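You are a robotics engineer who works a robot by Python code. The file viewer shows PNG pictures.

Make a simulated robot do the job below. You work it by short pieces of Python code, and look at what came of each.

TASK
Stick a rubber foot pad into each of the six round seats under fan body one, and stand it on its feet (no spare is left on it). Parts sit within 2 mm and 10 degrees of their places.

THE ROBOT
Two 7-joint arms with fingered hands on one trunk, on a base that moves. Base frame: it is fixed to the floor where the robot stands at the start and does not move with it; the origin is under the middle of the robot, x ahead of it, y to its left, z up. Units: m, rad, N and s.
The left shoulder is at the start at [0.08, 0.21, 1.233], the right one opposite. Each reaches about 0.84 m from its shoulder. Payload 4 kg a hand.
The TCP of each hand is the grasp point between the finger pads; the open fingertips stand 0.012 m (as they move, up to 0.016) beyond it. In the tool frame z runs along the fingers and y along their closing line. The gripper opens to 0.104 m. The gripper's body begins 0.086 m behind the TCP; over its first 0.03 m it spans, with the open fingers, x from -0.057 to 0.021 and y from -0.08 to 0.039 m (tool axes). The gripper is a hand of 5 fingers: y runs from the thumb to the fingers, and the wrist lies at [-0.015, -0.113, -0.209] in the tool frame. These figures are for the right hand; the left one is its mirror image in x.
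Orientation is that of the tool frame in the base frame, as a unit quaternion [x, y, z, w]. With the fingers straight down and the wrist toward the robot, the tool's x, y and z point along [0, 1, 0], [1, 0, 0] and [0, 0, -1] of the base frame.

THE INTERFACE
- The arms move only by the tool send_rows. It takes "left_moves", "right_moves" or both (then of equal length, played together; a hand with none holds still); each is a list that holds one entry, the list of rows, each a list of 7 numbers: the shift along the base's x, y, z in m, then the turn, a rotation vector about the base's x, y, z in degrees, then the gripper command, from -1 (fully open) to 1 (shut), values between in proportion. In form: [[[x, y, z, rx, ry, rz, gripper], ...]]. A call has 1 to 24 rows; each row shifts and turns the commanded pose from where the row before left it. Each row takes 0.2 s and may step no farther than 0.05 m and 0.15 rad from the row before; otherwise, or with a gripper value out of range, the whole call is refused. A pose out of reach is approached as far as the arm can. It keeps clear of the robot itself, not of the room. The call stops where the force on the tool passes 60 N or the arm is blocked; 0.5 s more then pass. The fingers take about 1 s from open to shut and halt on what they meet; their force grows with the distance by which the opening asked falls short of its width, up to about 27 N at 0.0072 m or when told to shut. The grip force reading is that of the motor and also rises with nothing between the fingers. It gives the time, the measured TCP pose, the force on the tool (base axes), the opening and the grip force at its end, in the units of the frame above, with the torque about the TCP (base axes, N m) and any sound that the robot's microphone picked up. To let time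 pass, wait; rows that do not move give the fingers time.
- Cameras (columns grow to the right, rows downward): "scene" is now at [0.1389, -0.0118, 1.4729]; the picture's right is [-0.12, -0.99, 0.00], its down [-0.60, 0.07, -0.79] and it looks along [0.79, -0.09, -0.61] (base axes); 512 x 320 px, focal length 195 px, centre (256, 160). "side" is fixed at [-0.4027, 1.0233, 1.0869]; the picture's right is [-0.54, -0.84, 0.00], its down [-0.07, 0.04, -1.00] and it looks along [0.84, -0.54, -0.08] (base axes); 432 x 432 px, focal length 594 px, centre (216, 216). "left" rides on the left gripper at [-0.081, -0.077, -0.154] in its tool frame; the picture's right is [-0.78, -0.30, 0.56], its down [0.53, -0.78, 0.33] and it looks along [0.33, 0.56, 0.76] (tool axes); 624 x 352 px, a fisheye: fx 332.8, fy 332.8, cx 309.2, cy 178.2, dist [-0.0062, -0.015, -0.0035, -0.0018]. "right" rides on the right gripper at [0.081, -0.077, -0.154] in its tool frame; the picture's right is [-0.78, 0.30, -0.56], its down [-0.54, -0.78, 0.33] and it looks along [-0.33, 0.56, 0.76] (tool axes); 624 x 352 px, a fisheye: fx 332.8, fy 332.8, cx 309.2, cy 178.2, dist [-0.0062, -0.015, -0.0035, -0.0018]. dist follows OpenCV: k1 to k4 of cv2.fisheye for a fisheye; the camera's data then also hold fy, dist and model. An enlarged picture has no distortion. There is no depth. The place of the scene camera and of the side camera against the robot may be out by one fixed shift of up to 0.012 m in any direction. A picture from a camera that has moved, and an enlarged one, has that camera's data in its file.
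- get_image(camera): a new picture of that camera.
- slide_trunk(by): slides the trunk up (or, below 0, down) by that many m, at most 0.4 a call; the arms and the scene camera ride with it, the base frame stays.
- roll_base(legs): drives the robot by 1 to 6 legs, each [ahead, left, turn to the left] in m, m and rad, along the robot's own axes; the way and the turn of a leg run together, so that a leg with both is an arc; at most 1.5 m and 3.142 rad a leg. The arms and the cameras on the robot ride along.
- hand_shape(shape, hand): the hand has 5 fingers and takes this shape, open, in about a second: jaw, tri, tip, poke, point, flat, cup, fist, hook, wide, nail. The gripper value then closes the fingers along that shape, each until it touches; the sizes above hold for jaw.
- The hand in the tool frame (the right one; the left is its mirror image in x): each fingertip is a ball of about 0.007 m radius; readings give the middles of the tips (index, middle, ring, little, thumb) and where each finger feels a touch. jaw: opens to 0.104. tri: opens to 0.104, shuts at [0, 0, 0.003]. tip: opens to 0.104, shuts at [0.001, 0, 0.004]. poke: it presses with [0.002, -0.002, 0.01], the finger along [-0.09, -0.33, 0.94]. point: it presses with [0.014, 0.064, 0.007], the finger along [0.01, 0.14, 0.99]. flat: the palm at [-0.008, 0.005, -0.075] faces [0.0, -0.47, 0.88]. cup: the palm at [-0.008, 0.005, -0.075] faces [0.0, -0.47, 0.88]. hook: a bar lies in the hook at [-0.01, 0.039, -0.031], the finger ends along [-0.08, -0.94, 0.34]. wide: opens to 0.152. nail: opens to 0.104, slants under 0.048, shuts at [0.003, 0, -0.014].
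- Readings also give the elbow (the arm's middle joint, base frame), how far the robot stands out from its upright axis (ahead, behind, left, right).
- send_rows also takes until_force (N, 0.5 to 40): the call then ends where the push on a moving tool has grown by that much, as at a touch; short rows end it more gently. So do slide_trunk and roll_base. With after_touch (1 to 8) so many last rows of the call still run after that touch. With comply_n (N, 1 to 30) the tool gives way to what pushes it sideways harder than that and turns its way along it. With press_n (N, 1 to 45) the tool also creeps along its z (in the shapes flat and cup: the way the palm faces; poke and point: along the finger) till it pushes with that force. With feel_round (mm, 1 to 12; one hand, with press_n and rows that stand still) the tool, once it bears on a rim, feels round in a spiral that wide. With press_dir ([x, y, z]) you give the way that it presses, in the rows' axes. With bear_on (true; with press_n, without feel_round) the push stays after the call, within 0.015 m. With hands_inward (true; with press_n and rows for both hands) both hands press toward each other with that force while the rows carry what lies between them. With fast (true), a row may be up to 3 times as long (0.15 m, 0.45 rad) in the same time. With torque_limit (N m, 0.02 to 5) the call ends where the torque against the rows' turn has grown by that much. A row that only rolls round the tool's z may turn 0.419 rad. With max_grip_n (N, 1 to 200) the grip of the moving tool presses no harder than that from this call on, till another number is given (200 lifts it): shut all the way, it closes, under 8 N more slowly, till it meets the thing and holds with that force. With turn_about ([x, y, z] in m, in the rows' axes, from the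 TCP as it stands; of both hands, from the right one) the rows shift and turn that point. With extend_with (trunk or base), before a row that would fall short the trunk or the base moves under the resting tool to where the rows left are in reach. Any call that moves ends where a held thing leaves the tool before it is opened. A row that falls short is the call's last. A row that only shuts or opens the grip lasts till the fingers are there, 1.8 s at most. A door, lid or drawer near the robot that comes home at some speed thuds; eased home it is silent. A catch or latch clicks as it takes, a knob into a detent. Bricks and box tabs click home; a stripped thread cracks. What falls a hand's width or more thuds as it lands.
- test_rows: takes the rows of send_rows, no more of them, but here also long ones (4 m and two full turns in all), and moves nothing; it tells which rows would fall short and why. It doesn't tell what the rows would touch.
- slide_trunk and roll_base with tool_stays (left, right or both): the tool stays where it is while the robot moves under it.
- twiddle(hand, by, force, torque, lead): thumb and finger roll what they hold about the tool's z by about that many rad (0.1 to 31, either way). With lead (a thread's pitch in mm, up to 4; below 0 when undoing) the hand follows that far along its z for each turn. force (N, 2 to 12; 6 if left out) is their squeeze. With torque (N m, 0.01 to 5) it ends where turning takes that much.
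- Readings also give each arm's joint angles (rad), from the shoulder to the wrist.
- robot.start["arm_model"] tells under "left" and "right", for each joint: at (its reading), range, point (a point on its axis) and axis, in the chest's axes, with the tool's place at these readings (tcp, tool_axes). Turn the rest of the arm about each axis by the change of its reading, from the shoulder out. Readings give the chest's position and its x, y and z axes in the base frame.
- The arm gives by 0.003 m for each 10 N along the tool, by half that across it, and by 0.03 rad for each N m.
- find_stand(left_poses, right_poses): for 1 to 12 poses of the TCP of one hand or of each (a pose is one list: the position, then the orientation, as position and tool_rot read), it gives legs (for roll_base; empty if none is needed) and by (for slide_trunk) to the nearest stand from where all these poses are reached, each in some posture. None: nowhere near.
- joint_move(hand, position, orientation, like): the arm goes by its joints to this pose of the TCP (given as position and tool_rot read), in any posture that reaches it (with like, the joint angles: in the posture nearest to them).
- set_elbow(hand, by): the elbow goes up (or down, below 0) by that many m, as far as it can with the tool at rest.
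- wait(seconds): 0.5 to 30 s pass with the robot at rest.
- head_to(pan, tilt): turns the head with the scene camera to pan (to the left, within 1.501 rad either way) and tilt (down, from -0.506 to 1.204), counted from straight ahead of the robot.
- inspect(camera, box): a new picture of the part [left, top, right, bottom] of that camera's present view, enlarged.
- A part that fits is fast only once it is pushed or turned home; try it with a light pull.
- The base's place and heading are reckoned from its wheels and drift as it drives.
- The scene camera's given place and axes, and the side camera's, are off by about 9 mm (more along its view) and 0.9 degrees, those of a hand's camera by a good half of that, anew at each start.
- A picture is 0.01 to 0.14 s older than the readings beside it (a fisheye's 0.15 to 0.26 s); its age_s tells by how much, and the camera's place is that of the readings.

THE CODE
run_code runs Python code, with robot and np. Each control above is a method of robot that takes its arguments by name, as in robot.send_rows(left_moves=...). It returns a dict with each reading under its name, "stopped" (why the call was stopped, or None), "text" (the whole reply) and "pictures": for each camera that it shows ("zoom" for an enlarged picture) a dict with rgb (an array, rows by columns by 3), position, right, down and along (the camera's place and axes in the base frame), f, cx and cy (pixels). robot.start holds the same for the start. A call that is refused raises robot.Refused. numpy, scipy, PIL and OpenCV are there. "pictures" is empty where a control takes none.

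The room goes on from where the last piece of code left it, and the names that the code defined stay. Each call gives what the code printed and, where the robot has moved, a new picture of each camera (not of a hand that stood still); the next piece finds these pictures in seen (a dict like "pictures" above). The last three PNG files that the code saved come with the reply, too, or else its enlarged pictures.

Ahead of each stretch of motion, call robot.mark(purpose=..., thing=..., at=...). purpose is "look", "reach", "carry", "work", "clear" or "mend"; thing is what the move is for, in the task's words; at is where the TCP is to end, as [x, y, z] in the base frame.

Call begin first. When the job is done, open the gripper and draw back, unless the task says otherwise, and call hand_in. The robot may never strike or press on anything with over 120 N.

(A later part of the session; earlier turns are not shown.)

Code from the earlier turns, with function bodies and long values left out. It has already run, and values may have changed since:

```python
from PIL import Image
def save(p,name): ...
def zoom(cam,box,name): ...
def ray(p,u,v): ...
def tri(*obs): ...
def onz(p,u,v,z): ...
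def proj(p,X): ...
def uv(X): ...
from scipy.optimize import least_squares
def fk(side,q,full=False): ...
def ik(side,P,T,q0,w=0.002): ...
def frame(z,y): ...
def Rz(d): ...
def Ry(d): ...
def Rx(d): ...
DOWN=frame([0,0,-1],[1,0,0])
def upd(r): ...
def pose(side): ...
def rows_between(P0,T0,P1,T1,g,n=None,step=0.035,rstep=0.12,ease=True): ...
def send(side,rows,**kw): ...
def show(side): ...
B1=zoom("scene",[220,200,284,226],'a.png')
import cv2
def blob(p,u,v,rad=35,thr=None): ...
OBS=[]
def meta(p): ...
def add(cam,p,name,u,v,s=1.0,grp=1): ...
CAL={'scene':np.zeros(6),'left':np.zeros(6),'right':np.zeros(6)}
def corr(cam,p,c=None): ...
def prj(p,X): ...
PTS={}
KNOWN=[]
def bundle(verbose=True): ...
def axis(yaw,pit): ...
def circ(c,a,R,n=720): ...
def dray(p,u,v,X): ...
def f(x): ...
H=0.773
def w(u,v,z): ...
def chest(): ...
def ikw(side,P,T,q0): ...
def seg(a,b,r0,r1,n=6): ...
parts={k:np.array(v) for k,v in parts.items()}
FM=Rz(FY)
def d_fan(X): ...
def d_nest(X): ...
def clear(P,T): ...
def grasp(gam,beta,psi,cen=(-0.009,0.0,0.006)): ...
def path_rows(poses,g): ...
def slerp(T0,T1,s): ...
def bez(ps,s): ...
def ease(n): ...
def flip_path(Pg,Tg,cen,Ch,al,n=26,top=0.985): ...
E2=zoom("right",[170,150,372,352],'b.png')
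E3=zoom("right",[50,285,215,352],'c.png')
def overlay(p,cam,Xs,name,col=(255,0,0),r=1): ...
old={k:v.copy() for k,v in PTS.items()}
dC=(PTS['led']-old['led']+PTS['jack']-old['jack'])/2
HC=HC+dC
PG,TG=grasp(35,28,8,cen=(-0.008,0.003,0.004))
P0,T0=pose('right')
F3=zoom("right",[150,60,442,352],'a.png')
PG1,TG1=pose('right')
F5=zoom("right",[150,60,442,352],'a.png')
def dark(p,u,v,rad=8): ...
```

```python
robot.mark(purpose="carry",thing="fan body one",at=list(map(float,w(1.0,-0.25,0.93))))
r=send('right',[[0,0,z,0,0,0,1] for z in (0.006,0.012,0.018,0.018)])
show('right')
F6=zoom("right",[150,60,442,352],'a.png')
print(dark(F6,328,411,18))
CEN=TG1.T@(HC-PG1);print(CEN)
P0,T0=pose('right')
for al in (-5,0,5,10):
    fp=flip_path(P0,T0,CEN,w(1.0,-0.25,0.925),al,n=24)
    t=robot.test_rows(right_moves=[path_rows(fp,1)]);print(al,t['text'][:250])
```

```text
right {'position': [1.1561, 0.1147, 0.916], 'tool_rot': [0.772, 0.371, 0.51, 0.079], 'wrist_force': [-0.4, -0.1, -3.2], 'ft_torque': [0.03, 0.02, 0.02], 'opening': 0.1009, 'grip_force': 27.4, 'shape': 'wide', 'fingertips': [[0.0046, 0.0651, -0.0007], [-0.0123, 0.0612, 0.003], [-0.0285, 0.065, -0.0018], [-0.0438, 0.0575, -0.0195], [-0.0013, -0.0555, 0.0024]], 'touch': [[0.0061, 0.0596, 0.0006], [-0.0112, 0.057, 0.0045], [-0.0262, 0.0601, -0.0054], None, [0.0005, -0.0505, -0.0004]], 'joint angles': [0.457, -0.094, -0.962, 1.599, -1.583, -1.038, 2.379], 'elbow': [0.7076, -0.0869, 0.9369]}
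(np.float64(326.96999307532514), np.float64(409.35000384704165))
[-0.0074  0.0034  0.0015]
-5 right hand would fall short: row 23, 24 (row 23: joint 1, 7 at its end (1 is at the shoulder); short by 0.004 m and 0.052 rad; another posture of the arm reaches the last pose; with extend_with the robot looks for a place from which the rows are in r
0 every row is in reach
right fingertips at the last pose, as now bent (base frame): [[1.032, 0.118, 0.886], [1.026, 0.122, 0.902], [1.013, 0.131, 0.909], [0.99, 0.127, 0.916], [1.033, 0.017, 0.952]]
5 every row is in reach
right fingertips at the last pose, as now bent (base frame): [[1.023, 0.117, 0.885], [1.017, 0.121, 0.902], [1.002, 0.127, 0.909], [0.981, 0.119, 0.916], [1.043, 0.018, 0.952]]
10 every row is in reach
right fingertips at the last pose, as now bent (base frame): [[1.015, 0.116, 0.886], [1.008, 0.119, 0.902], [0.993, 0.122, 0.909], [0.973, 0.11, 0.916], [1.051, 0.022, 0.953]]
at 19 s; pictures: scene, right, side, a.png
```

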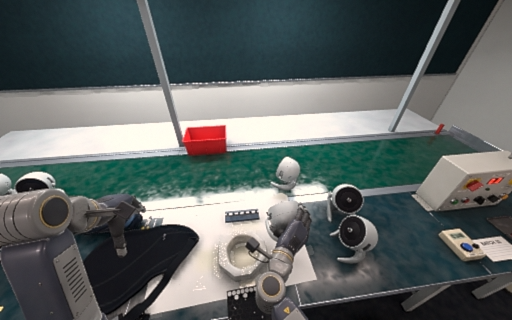

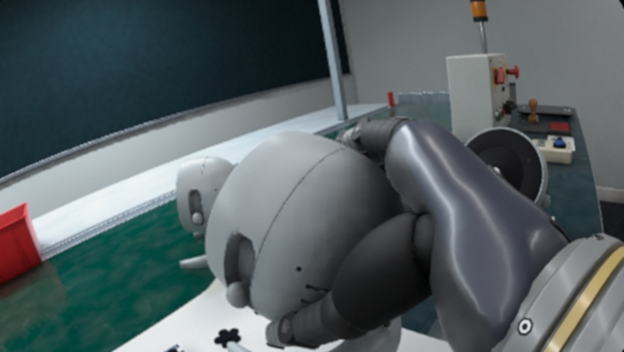

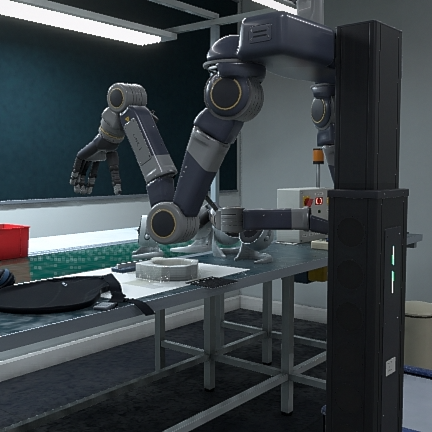

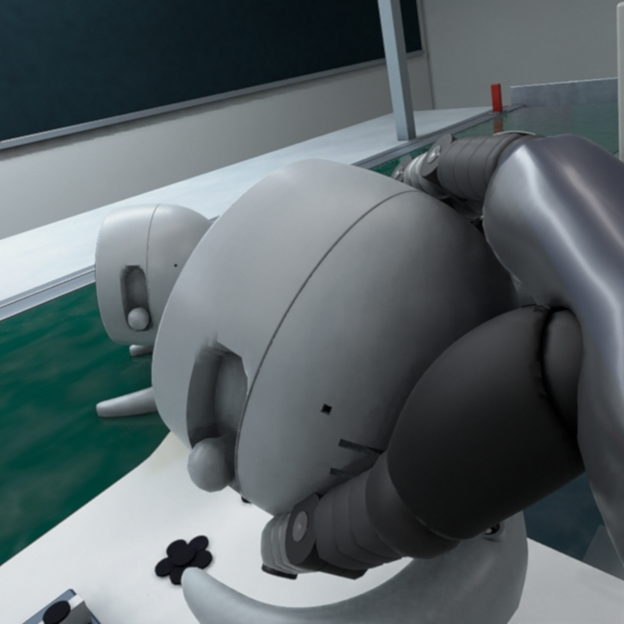

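```python
fp=flip_path(P0,TG1,CEN,w(1.0,-0.25,0.925),4,n=24,top=0.96)
fp[0]=(P0,T0)
rows=path_rows(fp,1)
for P,T in fp[::2]:
    lo={k:round(((P+S[:,:3]@T.T)[:,2]-S[:,3]).min(),3) for k,S in parts.items()}
    Bs=(circ(np.r_[HC[:2],H],np.array([1e-6,0,1.]),0.07,30)+0.012*FM[:,0]-PG1)@TG1@T.T+P
    print(uv(P),min(lo.values()),round(Bs[:,2].min(),3))
t=robot.test_rows(right_moves=[rows]);print(t['text'][:100])
assert 'every row' in t['text']
r=send('right',rows)
show('right');print(uv(r['right_elbow']),r['chest position'])
F7=zoom("right",[150,60,442,352],'a.png')
print(dark(F7,328,411,18))
```

```text
[ 1.135 -0.248  0.916] 0.873 0.827
[ 1.124 -0.249  0.93 ] 0.902 0.827
[ 1.109 -0.25   0.945] 0.918 0.831
[ 1.094 -0.251  0.957] 0.908 0.84
[ 1.078 -0.253  0.965] 0.897 0.854
[ 1.063 -0.255  0.97 ] 0.887 0.873
[ 1.049 -0.256  0.971] 0.878 0.895
[ 1.035 -0.257  0.97 ] 0.872 0.92
[ 1.024 -0.258  0.964] 0.867 0.945
[ 1.014 -0.258  0.956] 0.862 0.969
[ 1.007 -0.258  0.945] 0.856 0.989
[ 1.003 -0.258  0.932] 0.836 1.003
[ 1.002 -0.257  0.921] 0.798 1.009
every row is in reach
right fingertips at the last pose, as now bent (base frame): [[1.025, 0.117, 0
right {'position': [1.0344, 0.0647, 0.9231], 'tool_rot': [-0.268, 0.444, -0.056, 0.853], 'wrist_force': [0.3, 0.3, -3.8], 'ft_torque': [-0.03, 0.01, 0.02], 'opening': 0.1001, 'grip_force': 27.1, 'shape': 'wide', 'fingertips': [[0.0061, 0.0649, -0.0011], [-0.0109, 0.0615, 0.0037], [-0.0282, 0.0641, -0.0021], [-0.0438, 0.0575, -0.0195], [0.0008, -0.0553, 0.0021]], 'touch': [[0.0062, 0.0604, 0.0002], [-0.0104, 0.0574, 0.004], [-0.0262, 0.0611, -0.0052], None, [0.0015, -0.0501, 0.0013]], 'joint angles': [0.414, -0.501, 0.089, 1.721, 1.815, -1.241, 1.991], 'elbow': [0.5908, -0.0541, 0.9801]}
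[ 0.545 -0.234  0.98 ] [0.6139, 0.1009, 1.2315]
(np.float64(328.1306465359795), np.float64(406.2644587848533))
at 24 s; pictures: scene, right, side, a.png
```

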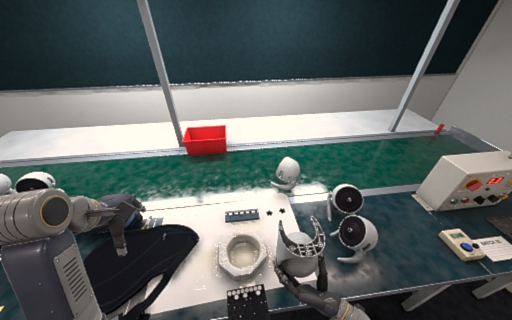

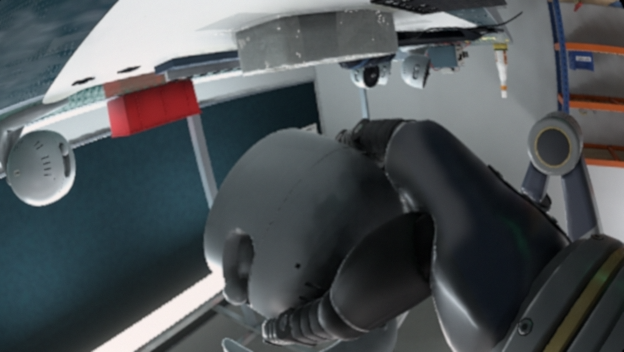

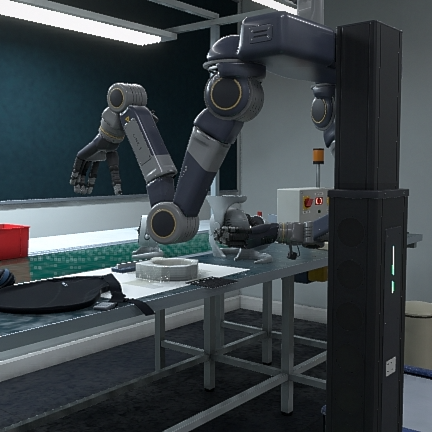

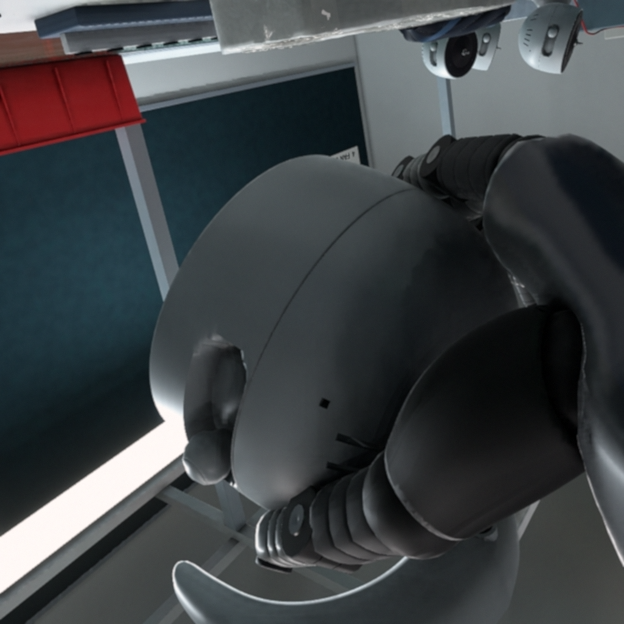

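```python
G1=zoom("scene",[262,210,342,262],'a.png')
G2=zoom("side",[192,180,264,252],'b.png')
PH,TH=pose('right')
```

```text
at 24 s; pictures: a.png, b.png
```

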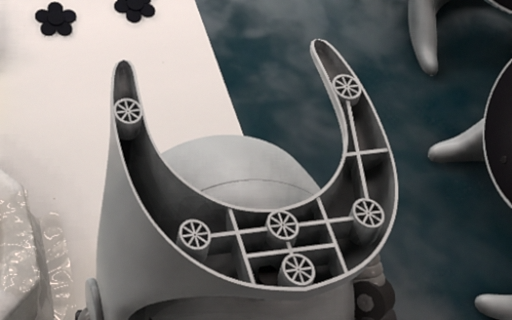

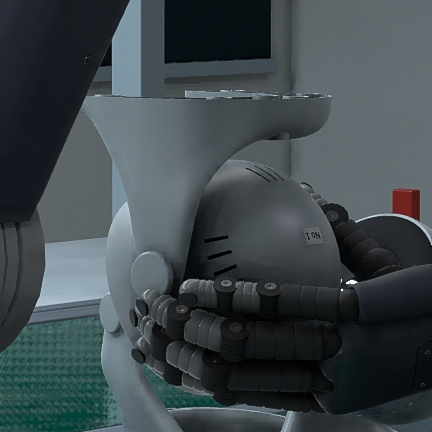

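```python
G3=zoom("scene",[286,236,328,260],'a.png')
G4=zoom("side",[200,185,252,207],'b.png')
g1=corr('scene',G1)
ZS=(PH+TH@(TG1.T@(np.r_[HC[:2],0.7705]-PG1)))[2];print(ZS,PTS['rb'],PTS['pad0'],PTS['pad5'])
SE=[(127,110),(194,234),(282,224),(296,269),(367,212),(346,86)]
for u,v in SE:
    X=onz(g1,u,v,ZS);print(X,uv(X))
print(np.linalg.norm(onz(g1,178,234,ZS)-onz(g1,210,234,ZS)))
b1=corr('scene',B1);print('pad d',np.linalg.norm(onz(b1,152.7-10.3,161,0.7955)-onz(b1,152.7+10.3,161,0.7955)))
```

```text
1.0142829072471338 [1.1843 0.3447 0.7702] [1.2116 0.341  0.7951] [1.2477 0.2286 0.7953]
[1.0446 0.1219 1.0143] [ 1.031 -0.207  1.014]
[0.995  0.0911 1.0143] [ 0.974 -0.221  1.014]
[1.0059 0.0573 1.0143] [ 0.974 -0.256  1.014]
[0.9887 0.0522 1.0143] [ 0.956 -0.256  1.014]
[1.0175 0.0241 1.0143] [ 0.975 -0.292  1.014]
[1.075  0.0295 1.0143] [ 1.032 -0.304  1.014]
0.012551493934986366
pad d 0.010806016842481782
at 24 s; pictures: a.png, b.png
```

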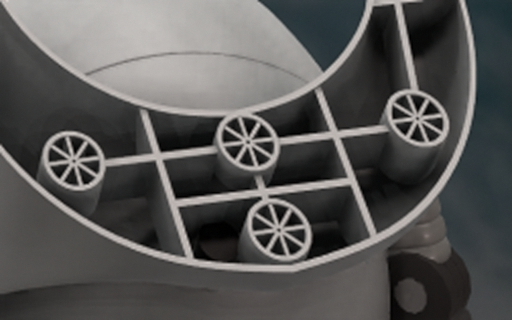

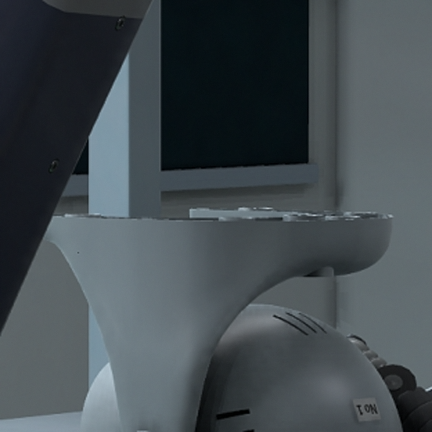

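```python
def gval(op): return float(1-op/0.052)
rd=PTS['pad0']-PTS['pad5'];RY=np.degrees(np.arctan2(rd[1],rd[0]))-90;print(RY)
TR=Rz(RY)@DOWN
robot.mark(purpose="reach",thing="rubber foot pad",at=list(map(float,PTS['pad0'])))
upd(robot.hand_shape(shape="nail",hand="left"))
P0,T0=pose('left')
P1=PTS['pad0']+[0,0,0.035]
ps=[(bez([P0,P1+[0,0,0.10],P1],s),slerp(T0,TR,s)) for s in ease(13)]
gs=[float(x) for x in np.interp(np.arange(13),[0,8],[-0.8,gval(0.022)])]
rows=path_rows(ps,gs)
t=robot.test_rows(left_moves=[rows]);print(t['text'][:100])
assert 'every row' in t['text']
r=send('left',rows)
show('left');print(uv(r['left_elbow']),r['chest position'],pose('right')[0]-PH)
H1=zoom("left",[240,130,400,290],'a.png')
H2=zoom("side",[100,215,172,287],'b.png')
H3=zoom("scene",[195,180,275,232],'c.png')
```

```text
17.850060889462725
every row is in reach
left fingertips at the last pose, as now bent (base frame): [[1.266, 0.358, 0.
left {'position': [1.2118, 0.3399, 0.8314], 'tool_rot': [0.591, 0.807, 0.0, -0.001], 'wrist_force': [-0.4, -1.1, 0.0], 'ft_torque': [0.0, 0.0, 0.04], 'opening': 0.0214, 'grip_force': 0.0, 'shape': 'nail', 'fingertips': [[-0.001, 0.0176, -0.0138], [0.0089, -0.0038, -0.0471], [0.0247, -0.0075, -0.0551], [0.0357, -0.0088, -0.0606], [-0.0024, -0.0187, -0.0146]], 'joint angles': [-0.169, 0.707, -0.291, 0.988, -0.087, -1.084, 0.469], 'elbow': [0.8029, 0.3562, 0.9908]}
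[0.874 0.091 0.991] [0.614, 0.1005, 1.2314] [-0.0001 -0.0001 -0.0003]
at 29 s; pictures: scene, left, side, a.png, b.png, c.png
```

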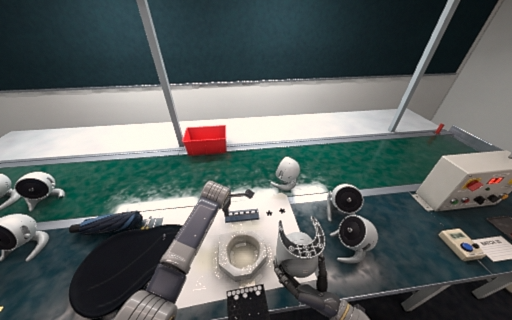

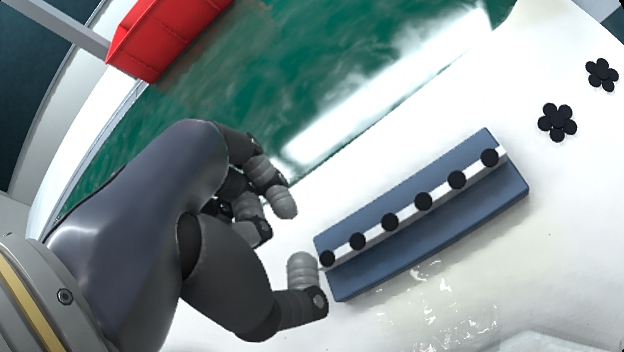

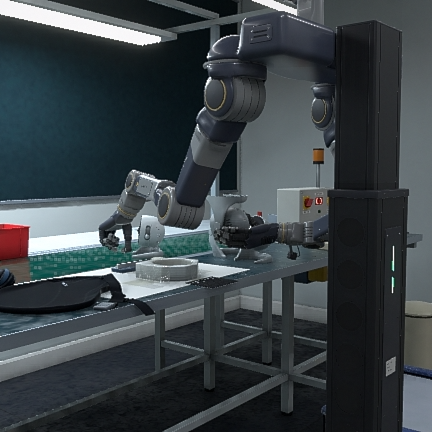

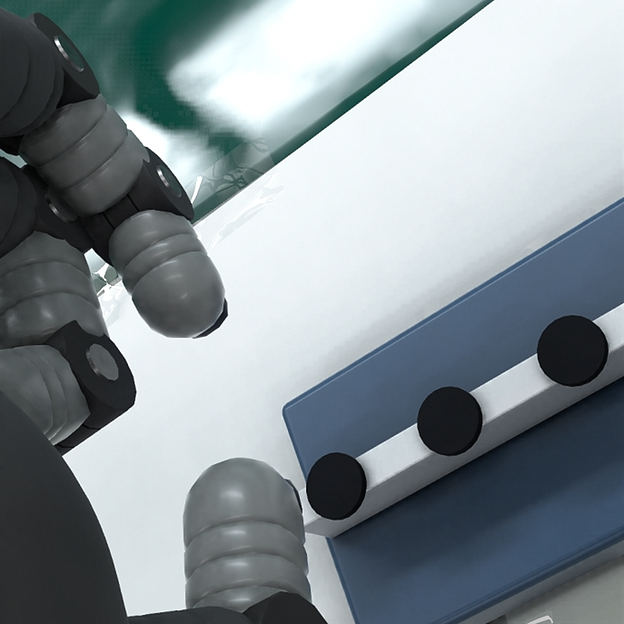

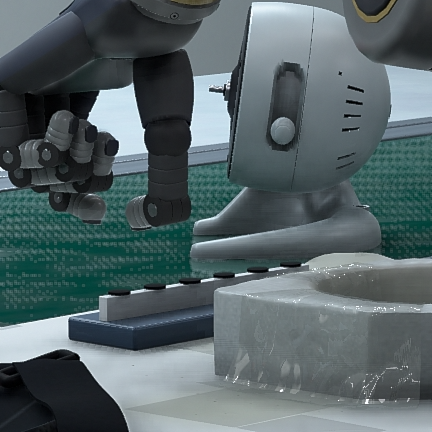

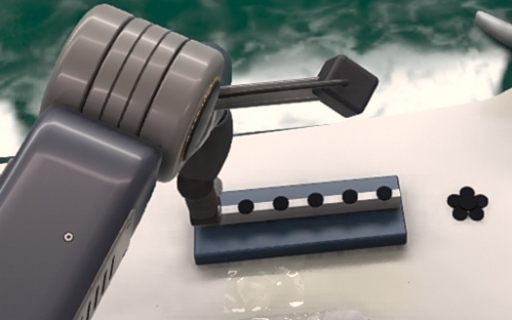

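```python
H4=zoom("left",[265,190,369,294],'a.png')
H5=zoom("side",[100,225,140,265],'b.png')
im=Image.fromarray(np.array(H5['rgb']).astype('uint8')).crop((60,130,300,370));im=im.point(lambda v:int(255*(v/255)**0.6)).resize((720,720),Image.BICUBIC);im.save('b.png')
H6=zoom("left",[310,135,510,285],'c.png')
P,T=pose('left');h4=corr('left',H4)
for t in (r['left_fingertips'][0],r['left_fingertips'][4]):print(prj(h4,P+T@np.array(t)),prj(corr('left',H1),P+T@np.array(t)))
print([prj(corr('left',H6),PTS['pad%d'%i]) for i in range(6)],H4['f'])
```

```text
[141.4916 103.9862] [188.1449 294.6283]
[256.1854 439.8761] [262.5696 512.5868]
[array([ 75.5628, 403.8654]), array([154.987 , 358.5978]), array([241.0639, 309.3684]), array([334.0591, 255.8109]), array([435.5079, 197.8917]), array([545.588 , 134.5632])] 1879.8
at 29 s; pictures: a.png, b.png, c.png
```

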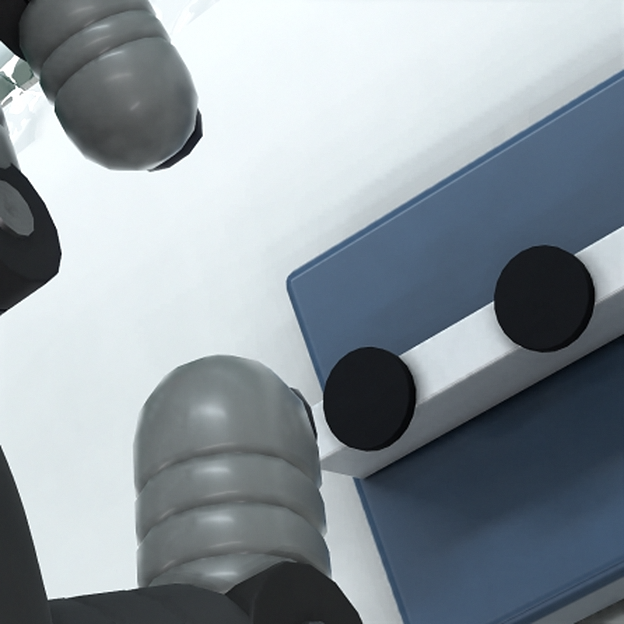

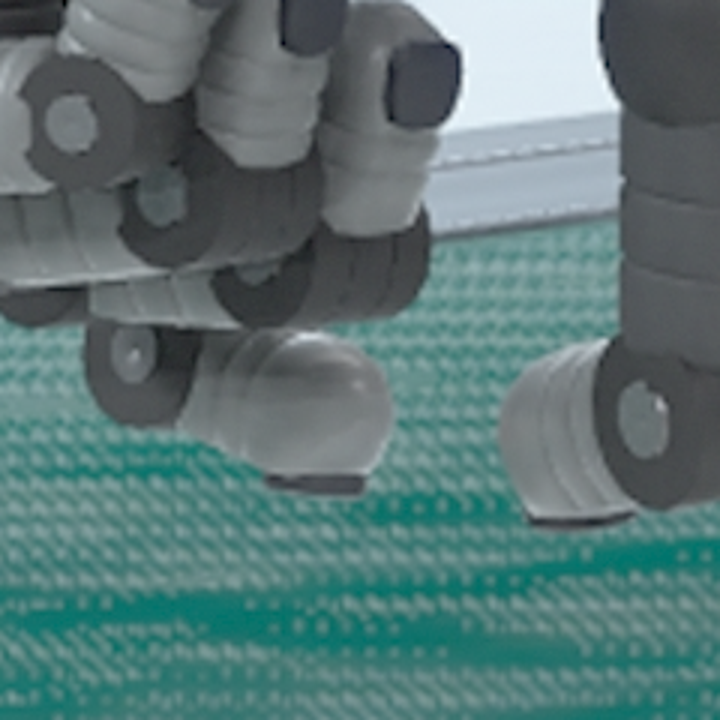

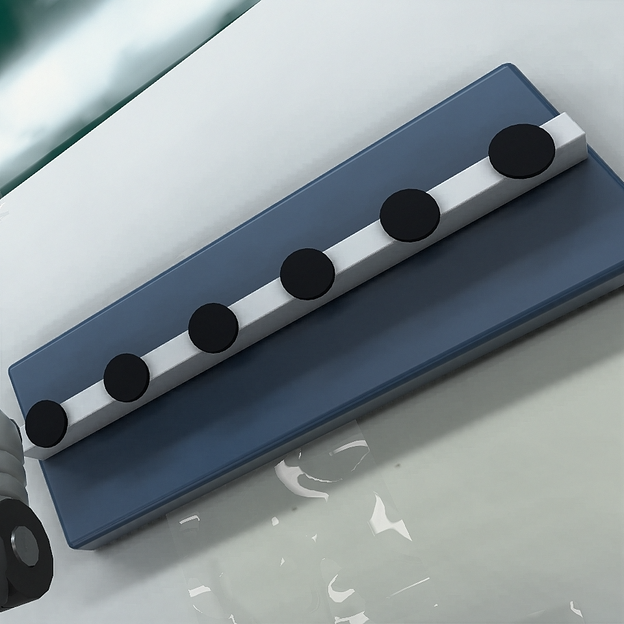

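```python
CAL['side']=np.zeros(6)
SIG={'scene':[.008,.008,.011,.01,.01,.01],'left':[.003,.003,.004,.006,.006,.006],'right':[.003,.003,.004,.006,.006,.006],'side':[.012,.012,.015,.012,.012,.012]}
def bundle(verbose=True):
    names=sorted({o[2] for o in OBS});cams=list(CAL);k=6*len(cams)
    x0=np.r_[np.concatenate([CAL[c] for c in cams]),np.concatenate([PTS[n] if n in PTS else tri(*[(corr(o[0],o[1]),o[3],o[4]) for o in OBS if o[2]==n])[0] for n in names])]
    def f(x):
        C={c:x[6*i:6*i+6] for i,c in enumerate(cams)};P={n:x[k+3*i:k+3+3*i] for i,n in enumerate(names)}
        r=[(prj(corr(o[0],o[1],C[o[0]]),P[o[2]])-[o[3],o[4]])/o[5] for o in OBS]
        r+=[(prj(corr(o[0],o[1],C[o[0]]),o[2])-[o[3],o[4]])/o[5] for o in KNOWN]
        r+=[C[c]/SIG[c] for c in cams]
        return np.concatenate(r)
    s=least_squares(f,x0,x_scale=0.001,loss='soft_l1',f_scale=2,max_nfev=30)
    for i,c in enumerate(cams):CAL[c]=s.x[6*i:6*i+6]
    for i,n in enumerate(names):PTS[n]=s.x[k+3*i:k+3+3*i]
    if verbose:
        print('rms',np.sqrt(np.mean(s.fun**2)),'max',np.abs(s.fun).max())
        for c in cams:print(c,CAL[c])
        print('known res',np.round(s.fun[2*len(OBS):2*len(OBS)+2*len(KNOWN)],1))
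    return s
def known(cam,p,X,u,v,s): KNOWN.append((cam,meta(p),np.array(X),u,v,s))
for i,(u,v) in enumerate([(46,423),(126,377),(213,327),(307,274),(410,215),(521,151)]):
    x=blob(H6,u,v,38);add('left',H6,'pad%d'%i,x[0],x[1],2.0)
ft=[P+T@np.array(t) for t in r['left_fingertips']]
known('left',H4,ft[0],127,99,6);known('left',H4,ft[4],224,441,7)
known('side',H5,ft[0],60+312/3,130+405/3,3);known('side',H5,ft[4],60+580/3,130+435/3,3)
for i,(u,v) in enumerate([(119,292),(155,286),(190,280),(224,275),(258,270),(291,264)]):
    add('side',H2,'pad%d'%i,u,v,1.5)
s=bundle()
for n in PTS:print(n,PTS[n],uv(PTS[n]))
im=Image.fromarray(np.array(H2['rgb']).astype('uint8')).crop((90,230,330,350)).resize((960,480),Image.BICUBIC);im.save('a.png')
```

```text
rms 0.4258838665750562 max 2.236773772974432
scene [-0.0041  0.0088  0.0003 -0.0017  0.0016  0.0017]
left [ 0.0042 -0.0011 -0.0017  0.0012 -0.0076 -0.0025]
right [-0.0012 -0.0021 -0.0089 -0.0061  0.0016  0.0113]
side [ 0.     -0.0031  0.0027 -0.0027 -0.0064  0.0065]
known res [-1.3  0.6  0.3 -1.4 -0.3  0.2  0.6 -0.5]
fl1 [1.2621 0.1759 0.7833] [ 1.255 -0.223  0.783]
jack [1.1252 0.0882 0.7993] [ 1.097 -0.264  0.799]
knob [1.1427 0.1651 0.8567] [ 1.138 -0.196  0.857]
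led [1.1095 0.1413 0.8796] [ 1.099 -0.208  0.88 ]
pad0 [1.2046 0.3404 0.8063] [ 1.251 -0.049  0.806]
pad1 [1.2118 0.3184 0.8061] [ 1.251 -0.072  0.806]
pad2 [1.2189 0.2964 0.8059] [ 1.251 -0.095  0.806]
pad3 [1.2263 0.2745 0.8055] [ 1.251 -0.118  0.806]
pad4 [1.2335 0.2524 0.8052] [ 1.251 -0.141  0.805]
pad5 [1.2408 0.2304 0.805 ] [ 1.251 -0.164  0.805]
rb [1.1778 0.3442 0.7821] [ 1.226 -0.037  0.782]
rb2 [1.2225 0.2111 0.7792] [ 1.228 -0.177  0.779]
rt [1.198  0.3489 0.8062] [ 1.247 -0.038  0.806]
shaft [1.1977 0.131  0.885 ] [ 1.18  -0.246  0.885]
at 29 s; pictures: a.png
```

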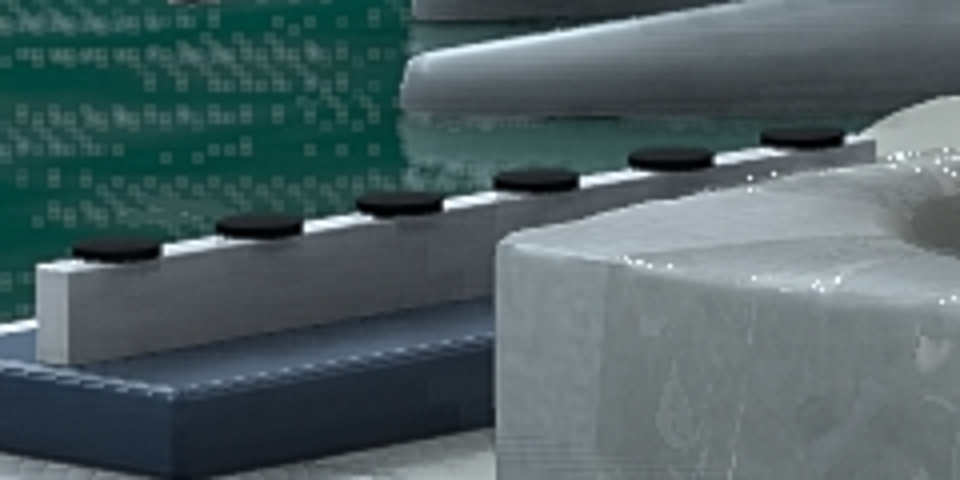

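```python
PIN=np.array([-0.0025,-0.0005,-0.0057])
def goto(side,P1,T1,g,n=None,**kw):
    P0,T0=pose(side);return send(side,rows_between(P0,T0,np.array(P1),T1,g,n=n),**kw)
Pt=PTS['pad0']+[0,0,0.005]-TR@PIN
r=goto('left',Pt,TR,gval(0.013),n=3)
show('left');print(pose('left')[0]-Pt)
def big(p,name,box=None,gam=0.6,size=900):
    im=Image.fromarray(np.array(p['rgb']).astype('uint8'))
    if box: im=im.crop(box)
    k=size/im.size[0];im=im.point(lambda v:int(255*(v/255)**gam)).resize((size,int(im.size[1]*k)),Image.BICUBIC);im.save(name);return k
LB=[255,180,359,284]
I1=zoom("left",LB,'a.png');big(I1,'a.png',size=624)
I2=zoom("side",[100,240,140,280],'b.png');big(I2,'b.png',(90,150,270,300))
```

```text
left {'position': [1.2023, 0.3438, 0.8046], 'tool_rot': [0.588, 0.809, 0.001, 0.001], 'wrist_force': [-0.2, -0.9, -0.3], 'ft_torque': [0.01, 0.03, -0.05], 'opening': 0.0109, 'grip_force': 0.0, 'shape': 'nail', 'fingertips': [[-0.0039, 0.0104, -0.0136], [0.0095, -0.0039, -0.0481], [0.0256, -0.0066, -0.0558], [0.0359, -0.008, -0.063], [-0.0035, -0.0124, -0.0151]], 'joint angles': [-0.162, 0.66, -0.293, 0.974, -0.106, -1.021, 0.487], 'elbow': [0.7883, 0.3547, 0.9878]}
[-0.002   0.0009 -0.001 ]
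at 30 s; pictures: scene, left, side, a.png, b.png
```

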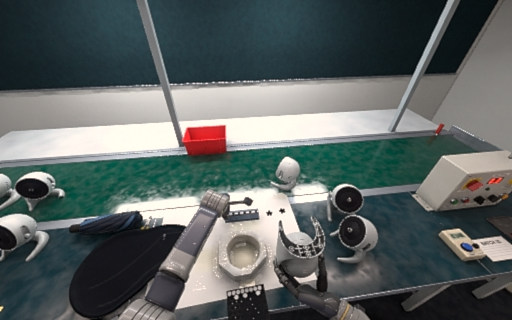

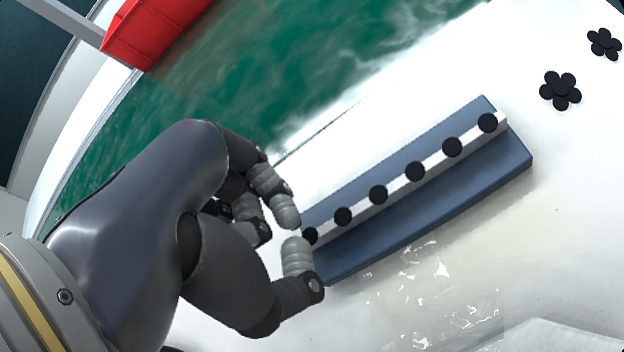

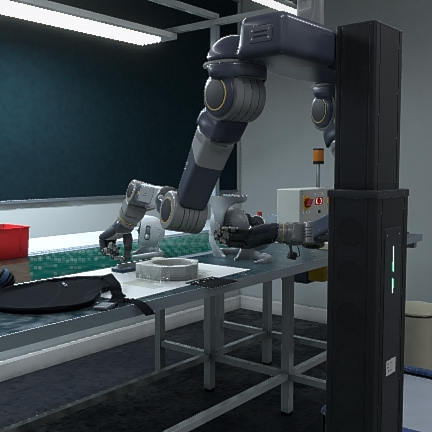

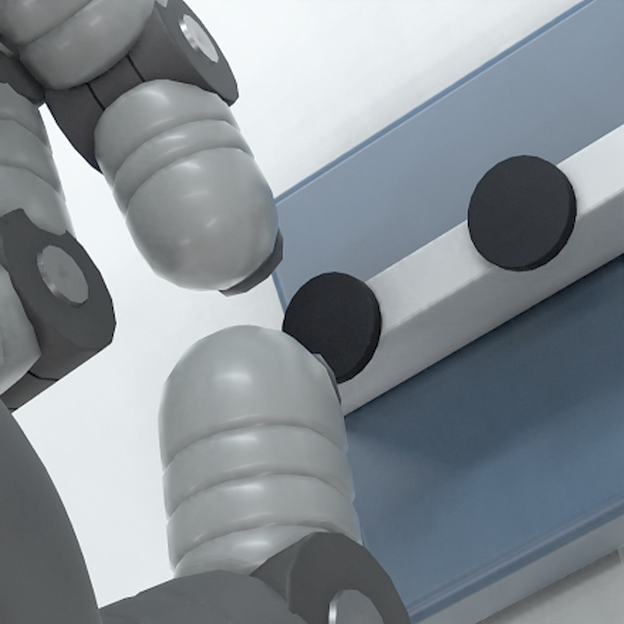

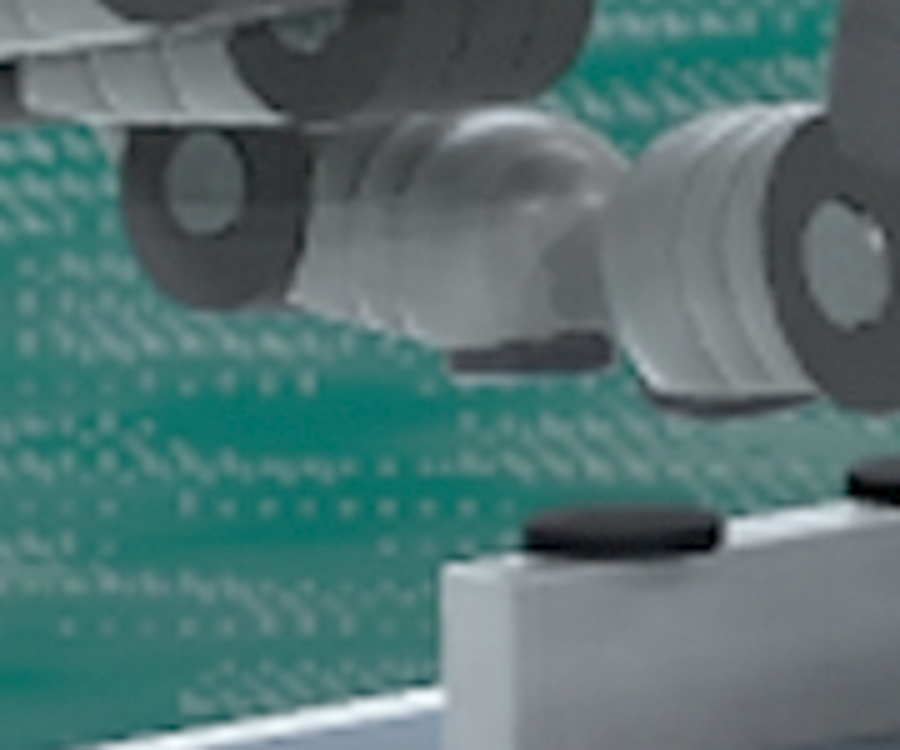

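```python
def fitellipse(pts):
    (cx,cy),(a,b),an=cv2.fitEllipse(np.array(pts,'float32'));return cx,cy,a,b,an
def s2(u,v,box=(90,150),k=5): return box[0]+(u+.5)/k-.5,box[1]+(v+.5)/k-.5
P,T=pose('left');print(I1['f'],I2['f'],I1['cx'],I1['cy'])
i1=corr('left',I1);i2=corr('side',I2)
for nm,a,b in [('index',(204,217),(513,235)),('thumb',(250,415),(745,255)),('pad0',(331,327),(623,533)),('inail',(268,275),(612,362)),('tnail',(328,362),(720,400))]:
    X,e=tri((i1,*a),(i2,*s2(*b)));print(nm,T.T@(X-P),e)
print('pad pred',T.T@(PTS['pad0']-P),prj(i1,PTS['pad0']),prj(i1,PTS['pad1']),blob(I1,522,212,65))
I3=zoom("left",[285,205,335,255],'c.png');big(I3,'c.png',size=624,gam=0.5)
```

```text
1908.0 6409.3 325.0 -10.4
index [-0.0029  0.0097 -0.0176] [0.0009, 0.0009]
thumb [-0.0019 -0.0107 -0.0184] [0.0007, 0.0007]
pad0 [-0.0035  0.0013 -0.0017] [0.0005, 0.0005]
inail [-0.0044  0.004  -0.0112] [0.0013, 0.0013]
tnail [-0.0055 -0.005  -0.0091] [0.0001, 0.0001]
pad pred [-0.004   0.0012 -0.0017] [340.6316 328.0788] [532.6271 212.761 ] (np.float64(521.6813655761024), np.float64(213.33235114814062), np.int64(9842))
at 30 s; pictures: c.png
```

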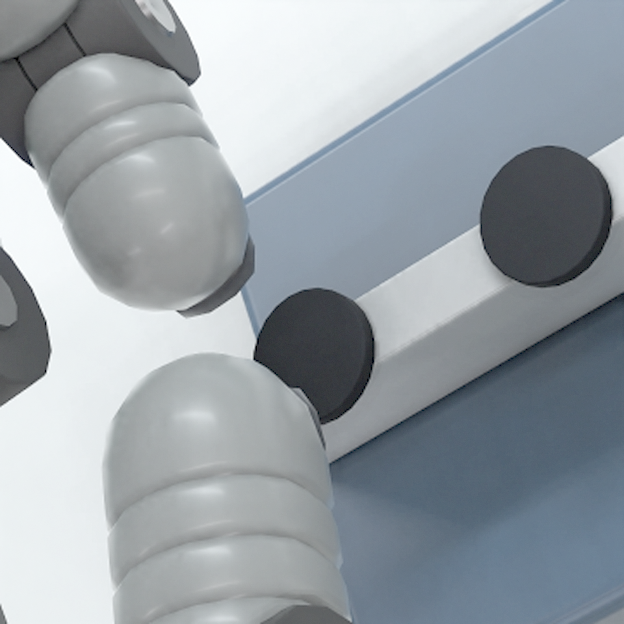

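```python
add('left',I1,'pad1',521.7,213.3,2.5);add('left',I1,'pad0',331,327,3);add('side',I2,'pad0',*s2(623,528),1.0)
P,T=pose('left');Pm0=P.copy()
d=T@np.array([-0.0011,0.0018,0])+[0,0,-0.0087]
Pgoal=P+d
g=gval(0.019)
r=send('left',[[float(d[0]),float(d[1]),0,0,0,0,g],[0,0,float(d[2])*.6,0,0,0,g],[0,0,float(d[2])*.4,0,0,0,g]])
show('left');print(pose('left')[0]-Pgoal)
I4=zoom("left",LB,'a.png');big(I4,'a.png',size=624)
I5=zoom("side",[100,240,140,280],'b.png');big(I5,'b.png',(90,170,270,320))
```

```text
left {'position': [1.2055, 0.3429, 0.7972], 'tool_rot': [0.588, 0.809, 0.001, 0.001], 'wrist_force': [-0.1, 0.5, -0.3], 'ft_torque': [0.01, 0.01, -0.01], 'opening': 0.02, 'grip_force': 0.1, 'shape': 'nail', 'fingertips': [[-0.0032, 0.0157, -0.014], [0.0095, -0.0039, -0.0481], [0.0253, -0.0076, -0.0553], [0.0353, -0.0084, -0.0622], [-0.0035, -0.0185, -0.0147]], 'joint angles': [-0.169, 0.667, -0.293, 0.935, -0.11, -0.993, 0.496], 'elbow': [0.7918, 0.3569, 0.986]}
[ 0.0011 -0.0004  0.0013]
at 31 s; pictures: scene, left, side, a.png, b.png
```

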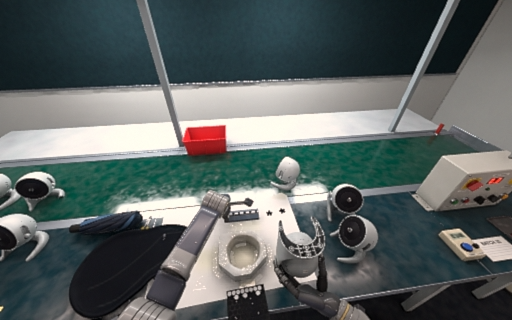

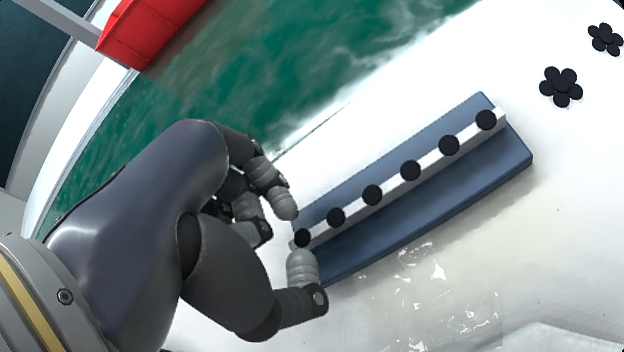

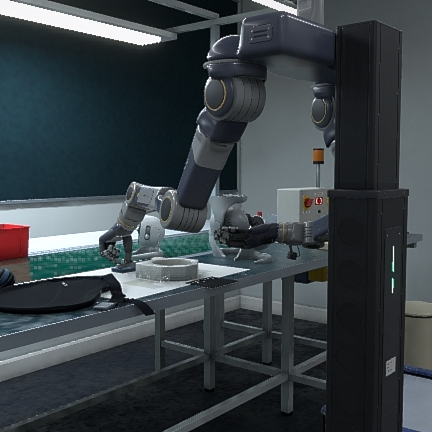

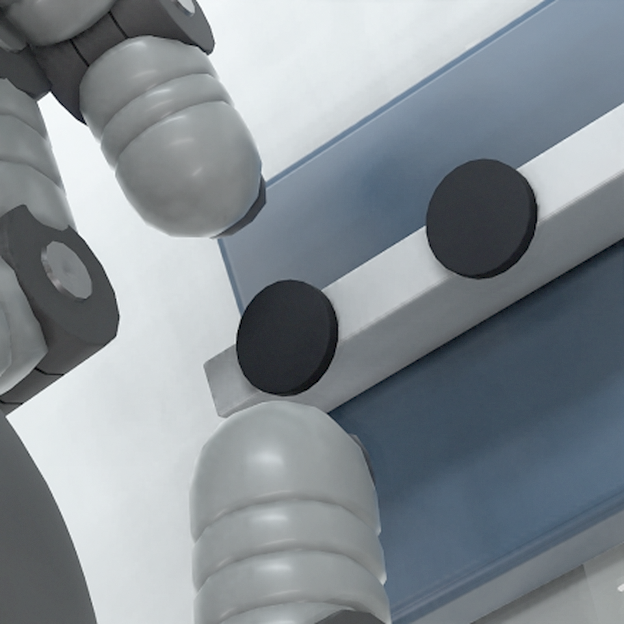

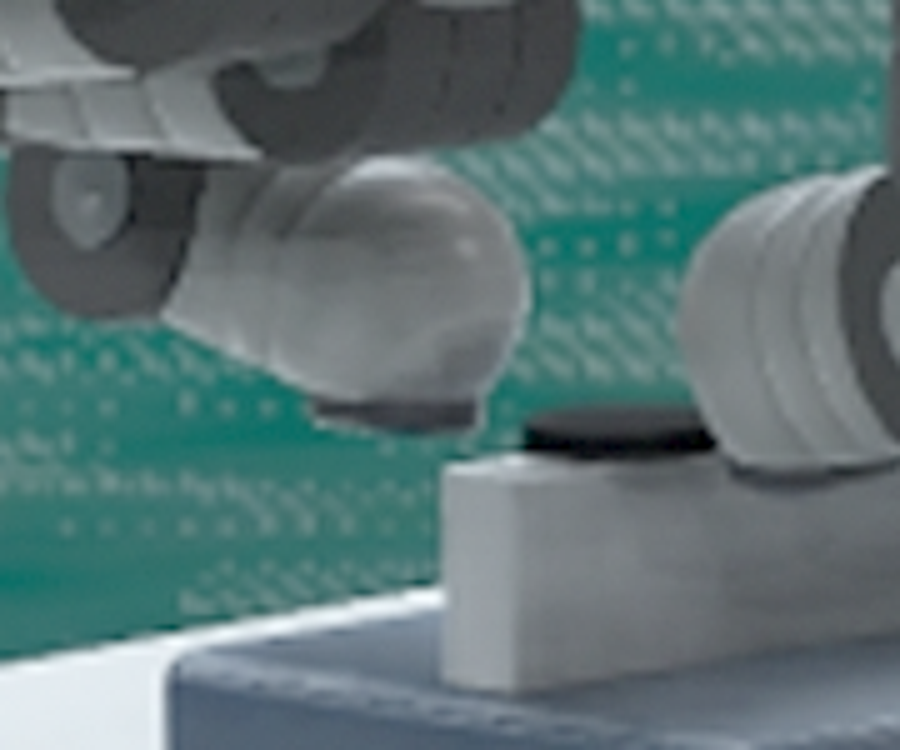

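```python
Pm1=pose('left')[0].copy()
r=send('left',[[0,0,0,0,0,0,1]],max_grip_n=4)
show('left')
I6=zoom("left",LB,'a.png');big(I6,'a.png',size=624)
I7=zoom("side",[100,240,140,280],'b.png');big(I7,'b.png',(90,170,270,320))
```

```text
left {'position': [1.2057, 0.3434, 0.7971], 'tool_rot': [0.588, 0.809, 0.001, 0.001], 'wrist_force': [2.2, 0.5, 1.1], 'mean force': [0.72, -0.05, 0.28], 'ft_torque': [-0.05, -0.01, -0.02], 'opening': 0.0059, 'grip_force': 3.5, 'shape': 'nail', 'fingertips': [[-0.0038, 0.0088, -0.0132], [0.0091, -0.0042, -0.051], [0.0249, -0.0067, -0.059], [0.0366, -0.0077, -0.0645], [-0.0033, -0.0116, -0.0141]], 'touch': [[-0.0031, 0.0043, -0.0075], None, None, None, [-0.0033, -0.0068, -0.0078]], 'joint angles': [-0.168, 0.667, -0.293, 0.935, -0.11, -0.991, 0.496], 'elbow': [0.7918, 0.3569, 0.986]}
at 33 s; pictures: scene, left, side, a.png, b.png
```

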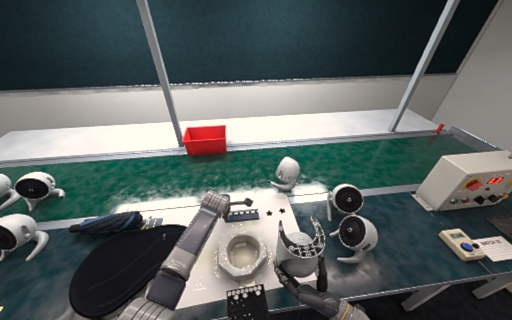

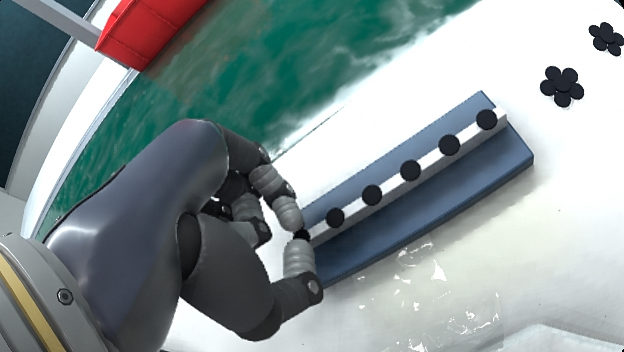

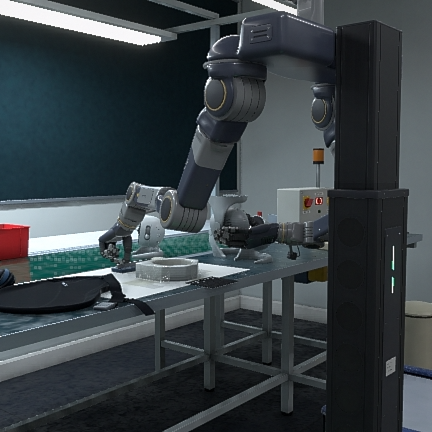

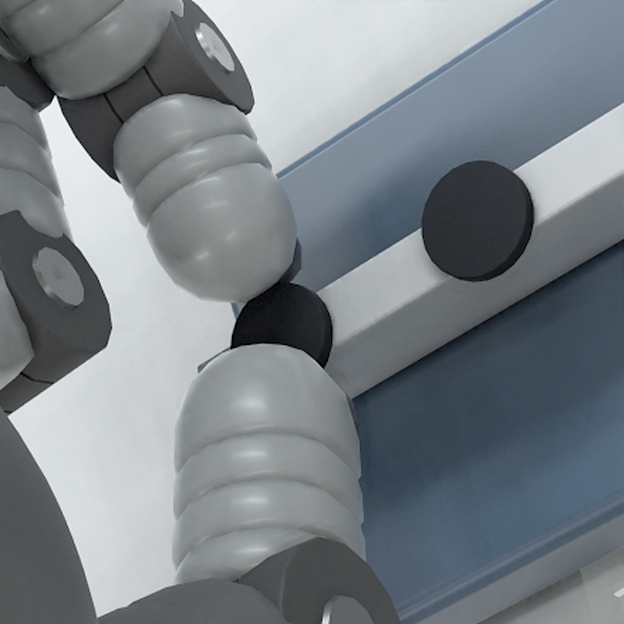

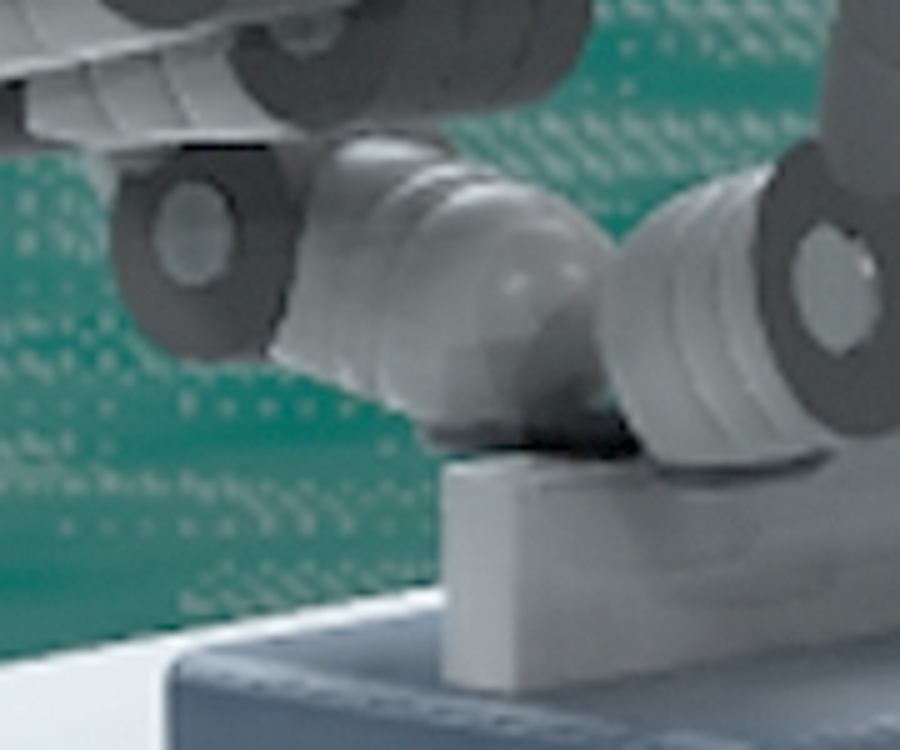

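```python
robot.mark(purpose="carry",thing="rubber foot pad",at=[1.0446,0.1219,1.02])
r=send('left',[[0,0,z,0,0,0,1] for z in (0.003,0.006,0.008)])
show('left')
I8=zoom("left",LB,'a.png');big(I8,'a.png',size=624)
I9=zoom("side",[100,240,140,280],'b.png');big(I9,'b.png',(90,130,270,280))
```

```text
left {'position': [1.2052, 0.3436, 0.8139], 'tool_rot': [0.588, 0.809, 0.001, 0.001], 'wrist_force': [0.4, 0.9, 0.1], 'ft_torque': [-0.01, 0.01, 0.0], 'opening': 0.0046, 'grip_force': 4.0, 'shape': 'nail', 'fingertips': [[-0.0041, 0.008, -0.0129], [0.0089, -0.0031, -0.0551], [0.0255, -0.005, -0.0611], [0.0364, -0.0067, -0.0681], [-0.0026, -0.0119, -0.0148]], 'touch': [[-0.0034, 0.0037, -0.0075], None, None, None, [-0.0027, -0.0077, -0.0083]], 'joint angles': [-0.164, 0.67, -0.29, 0.983, -0.103, -1.042, 0.48], 'elbow': [0.7893, 0.3558, 0.9862]}
at 34 s; pictures: scene, left, side, a.png, b.png
```

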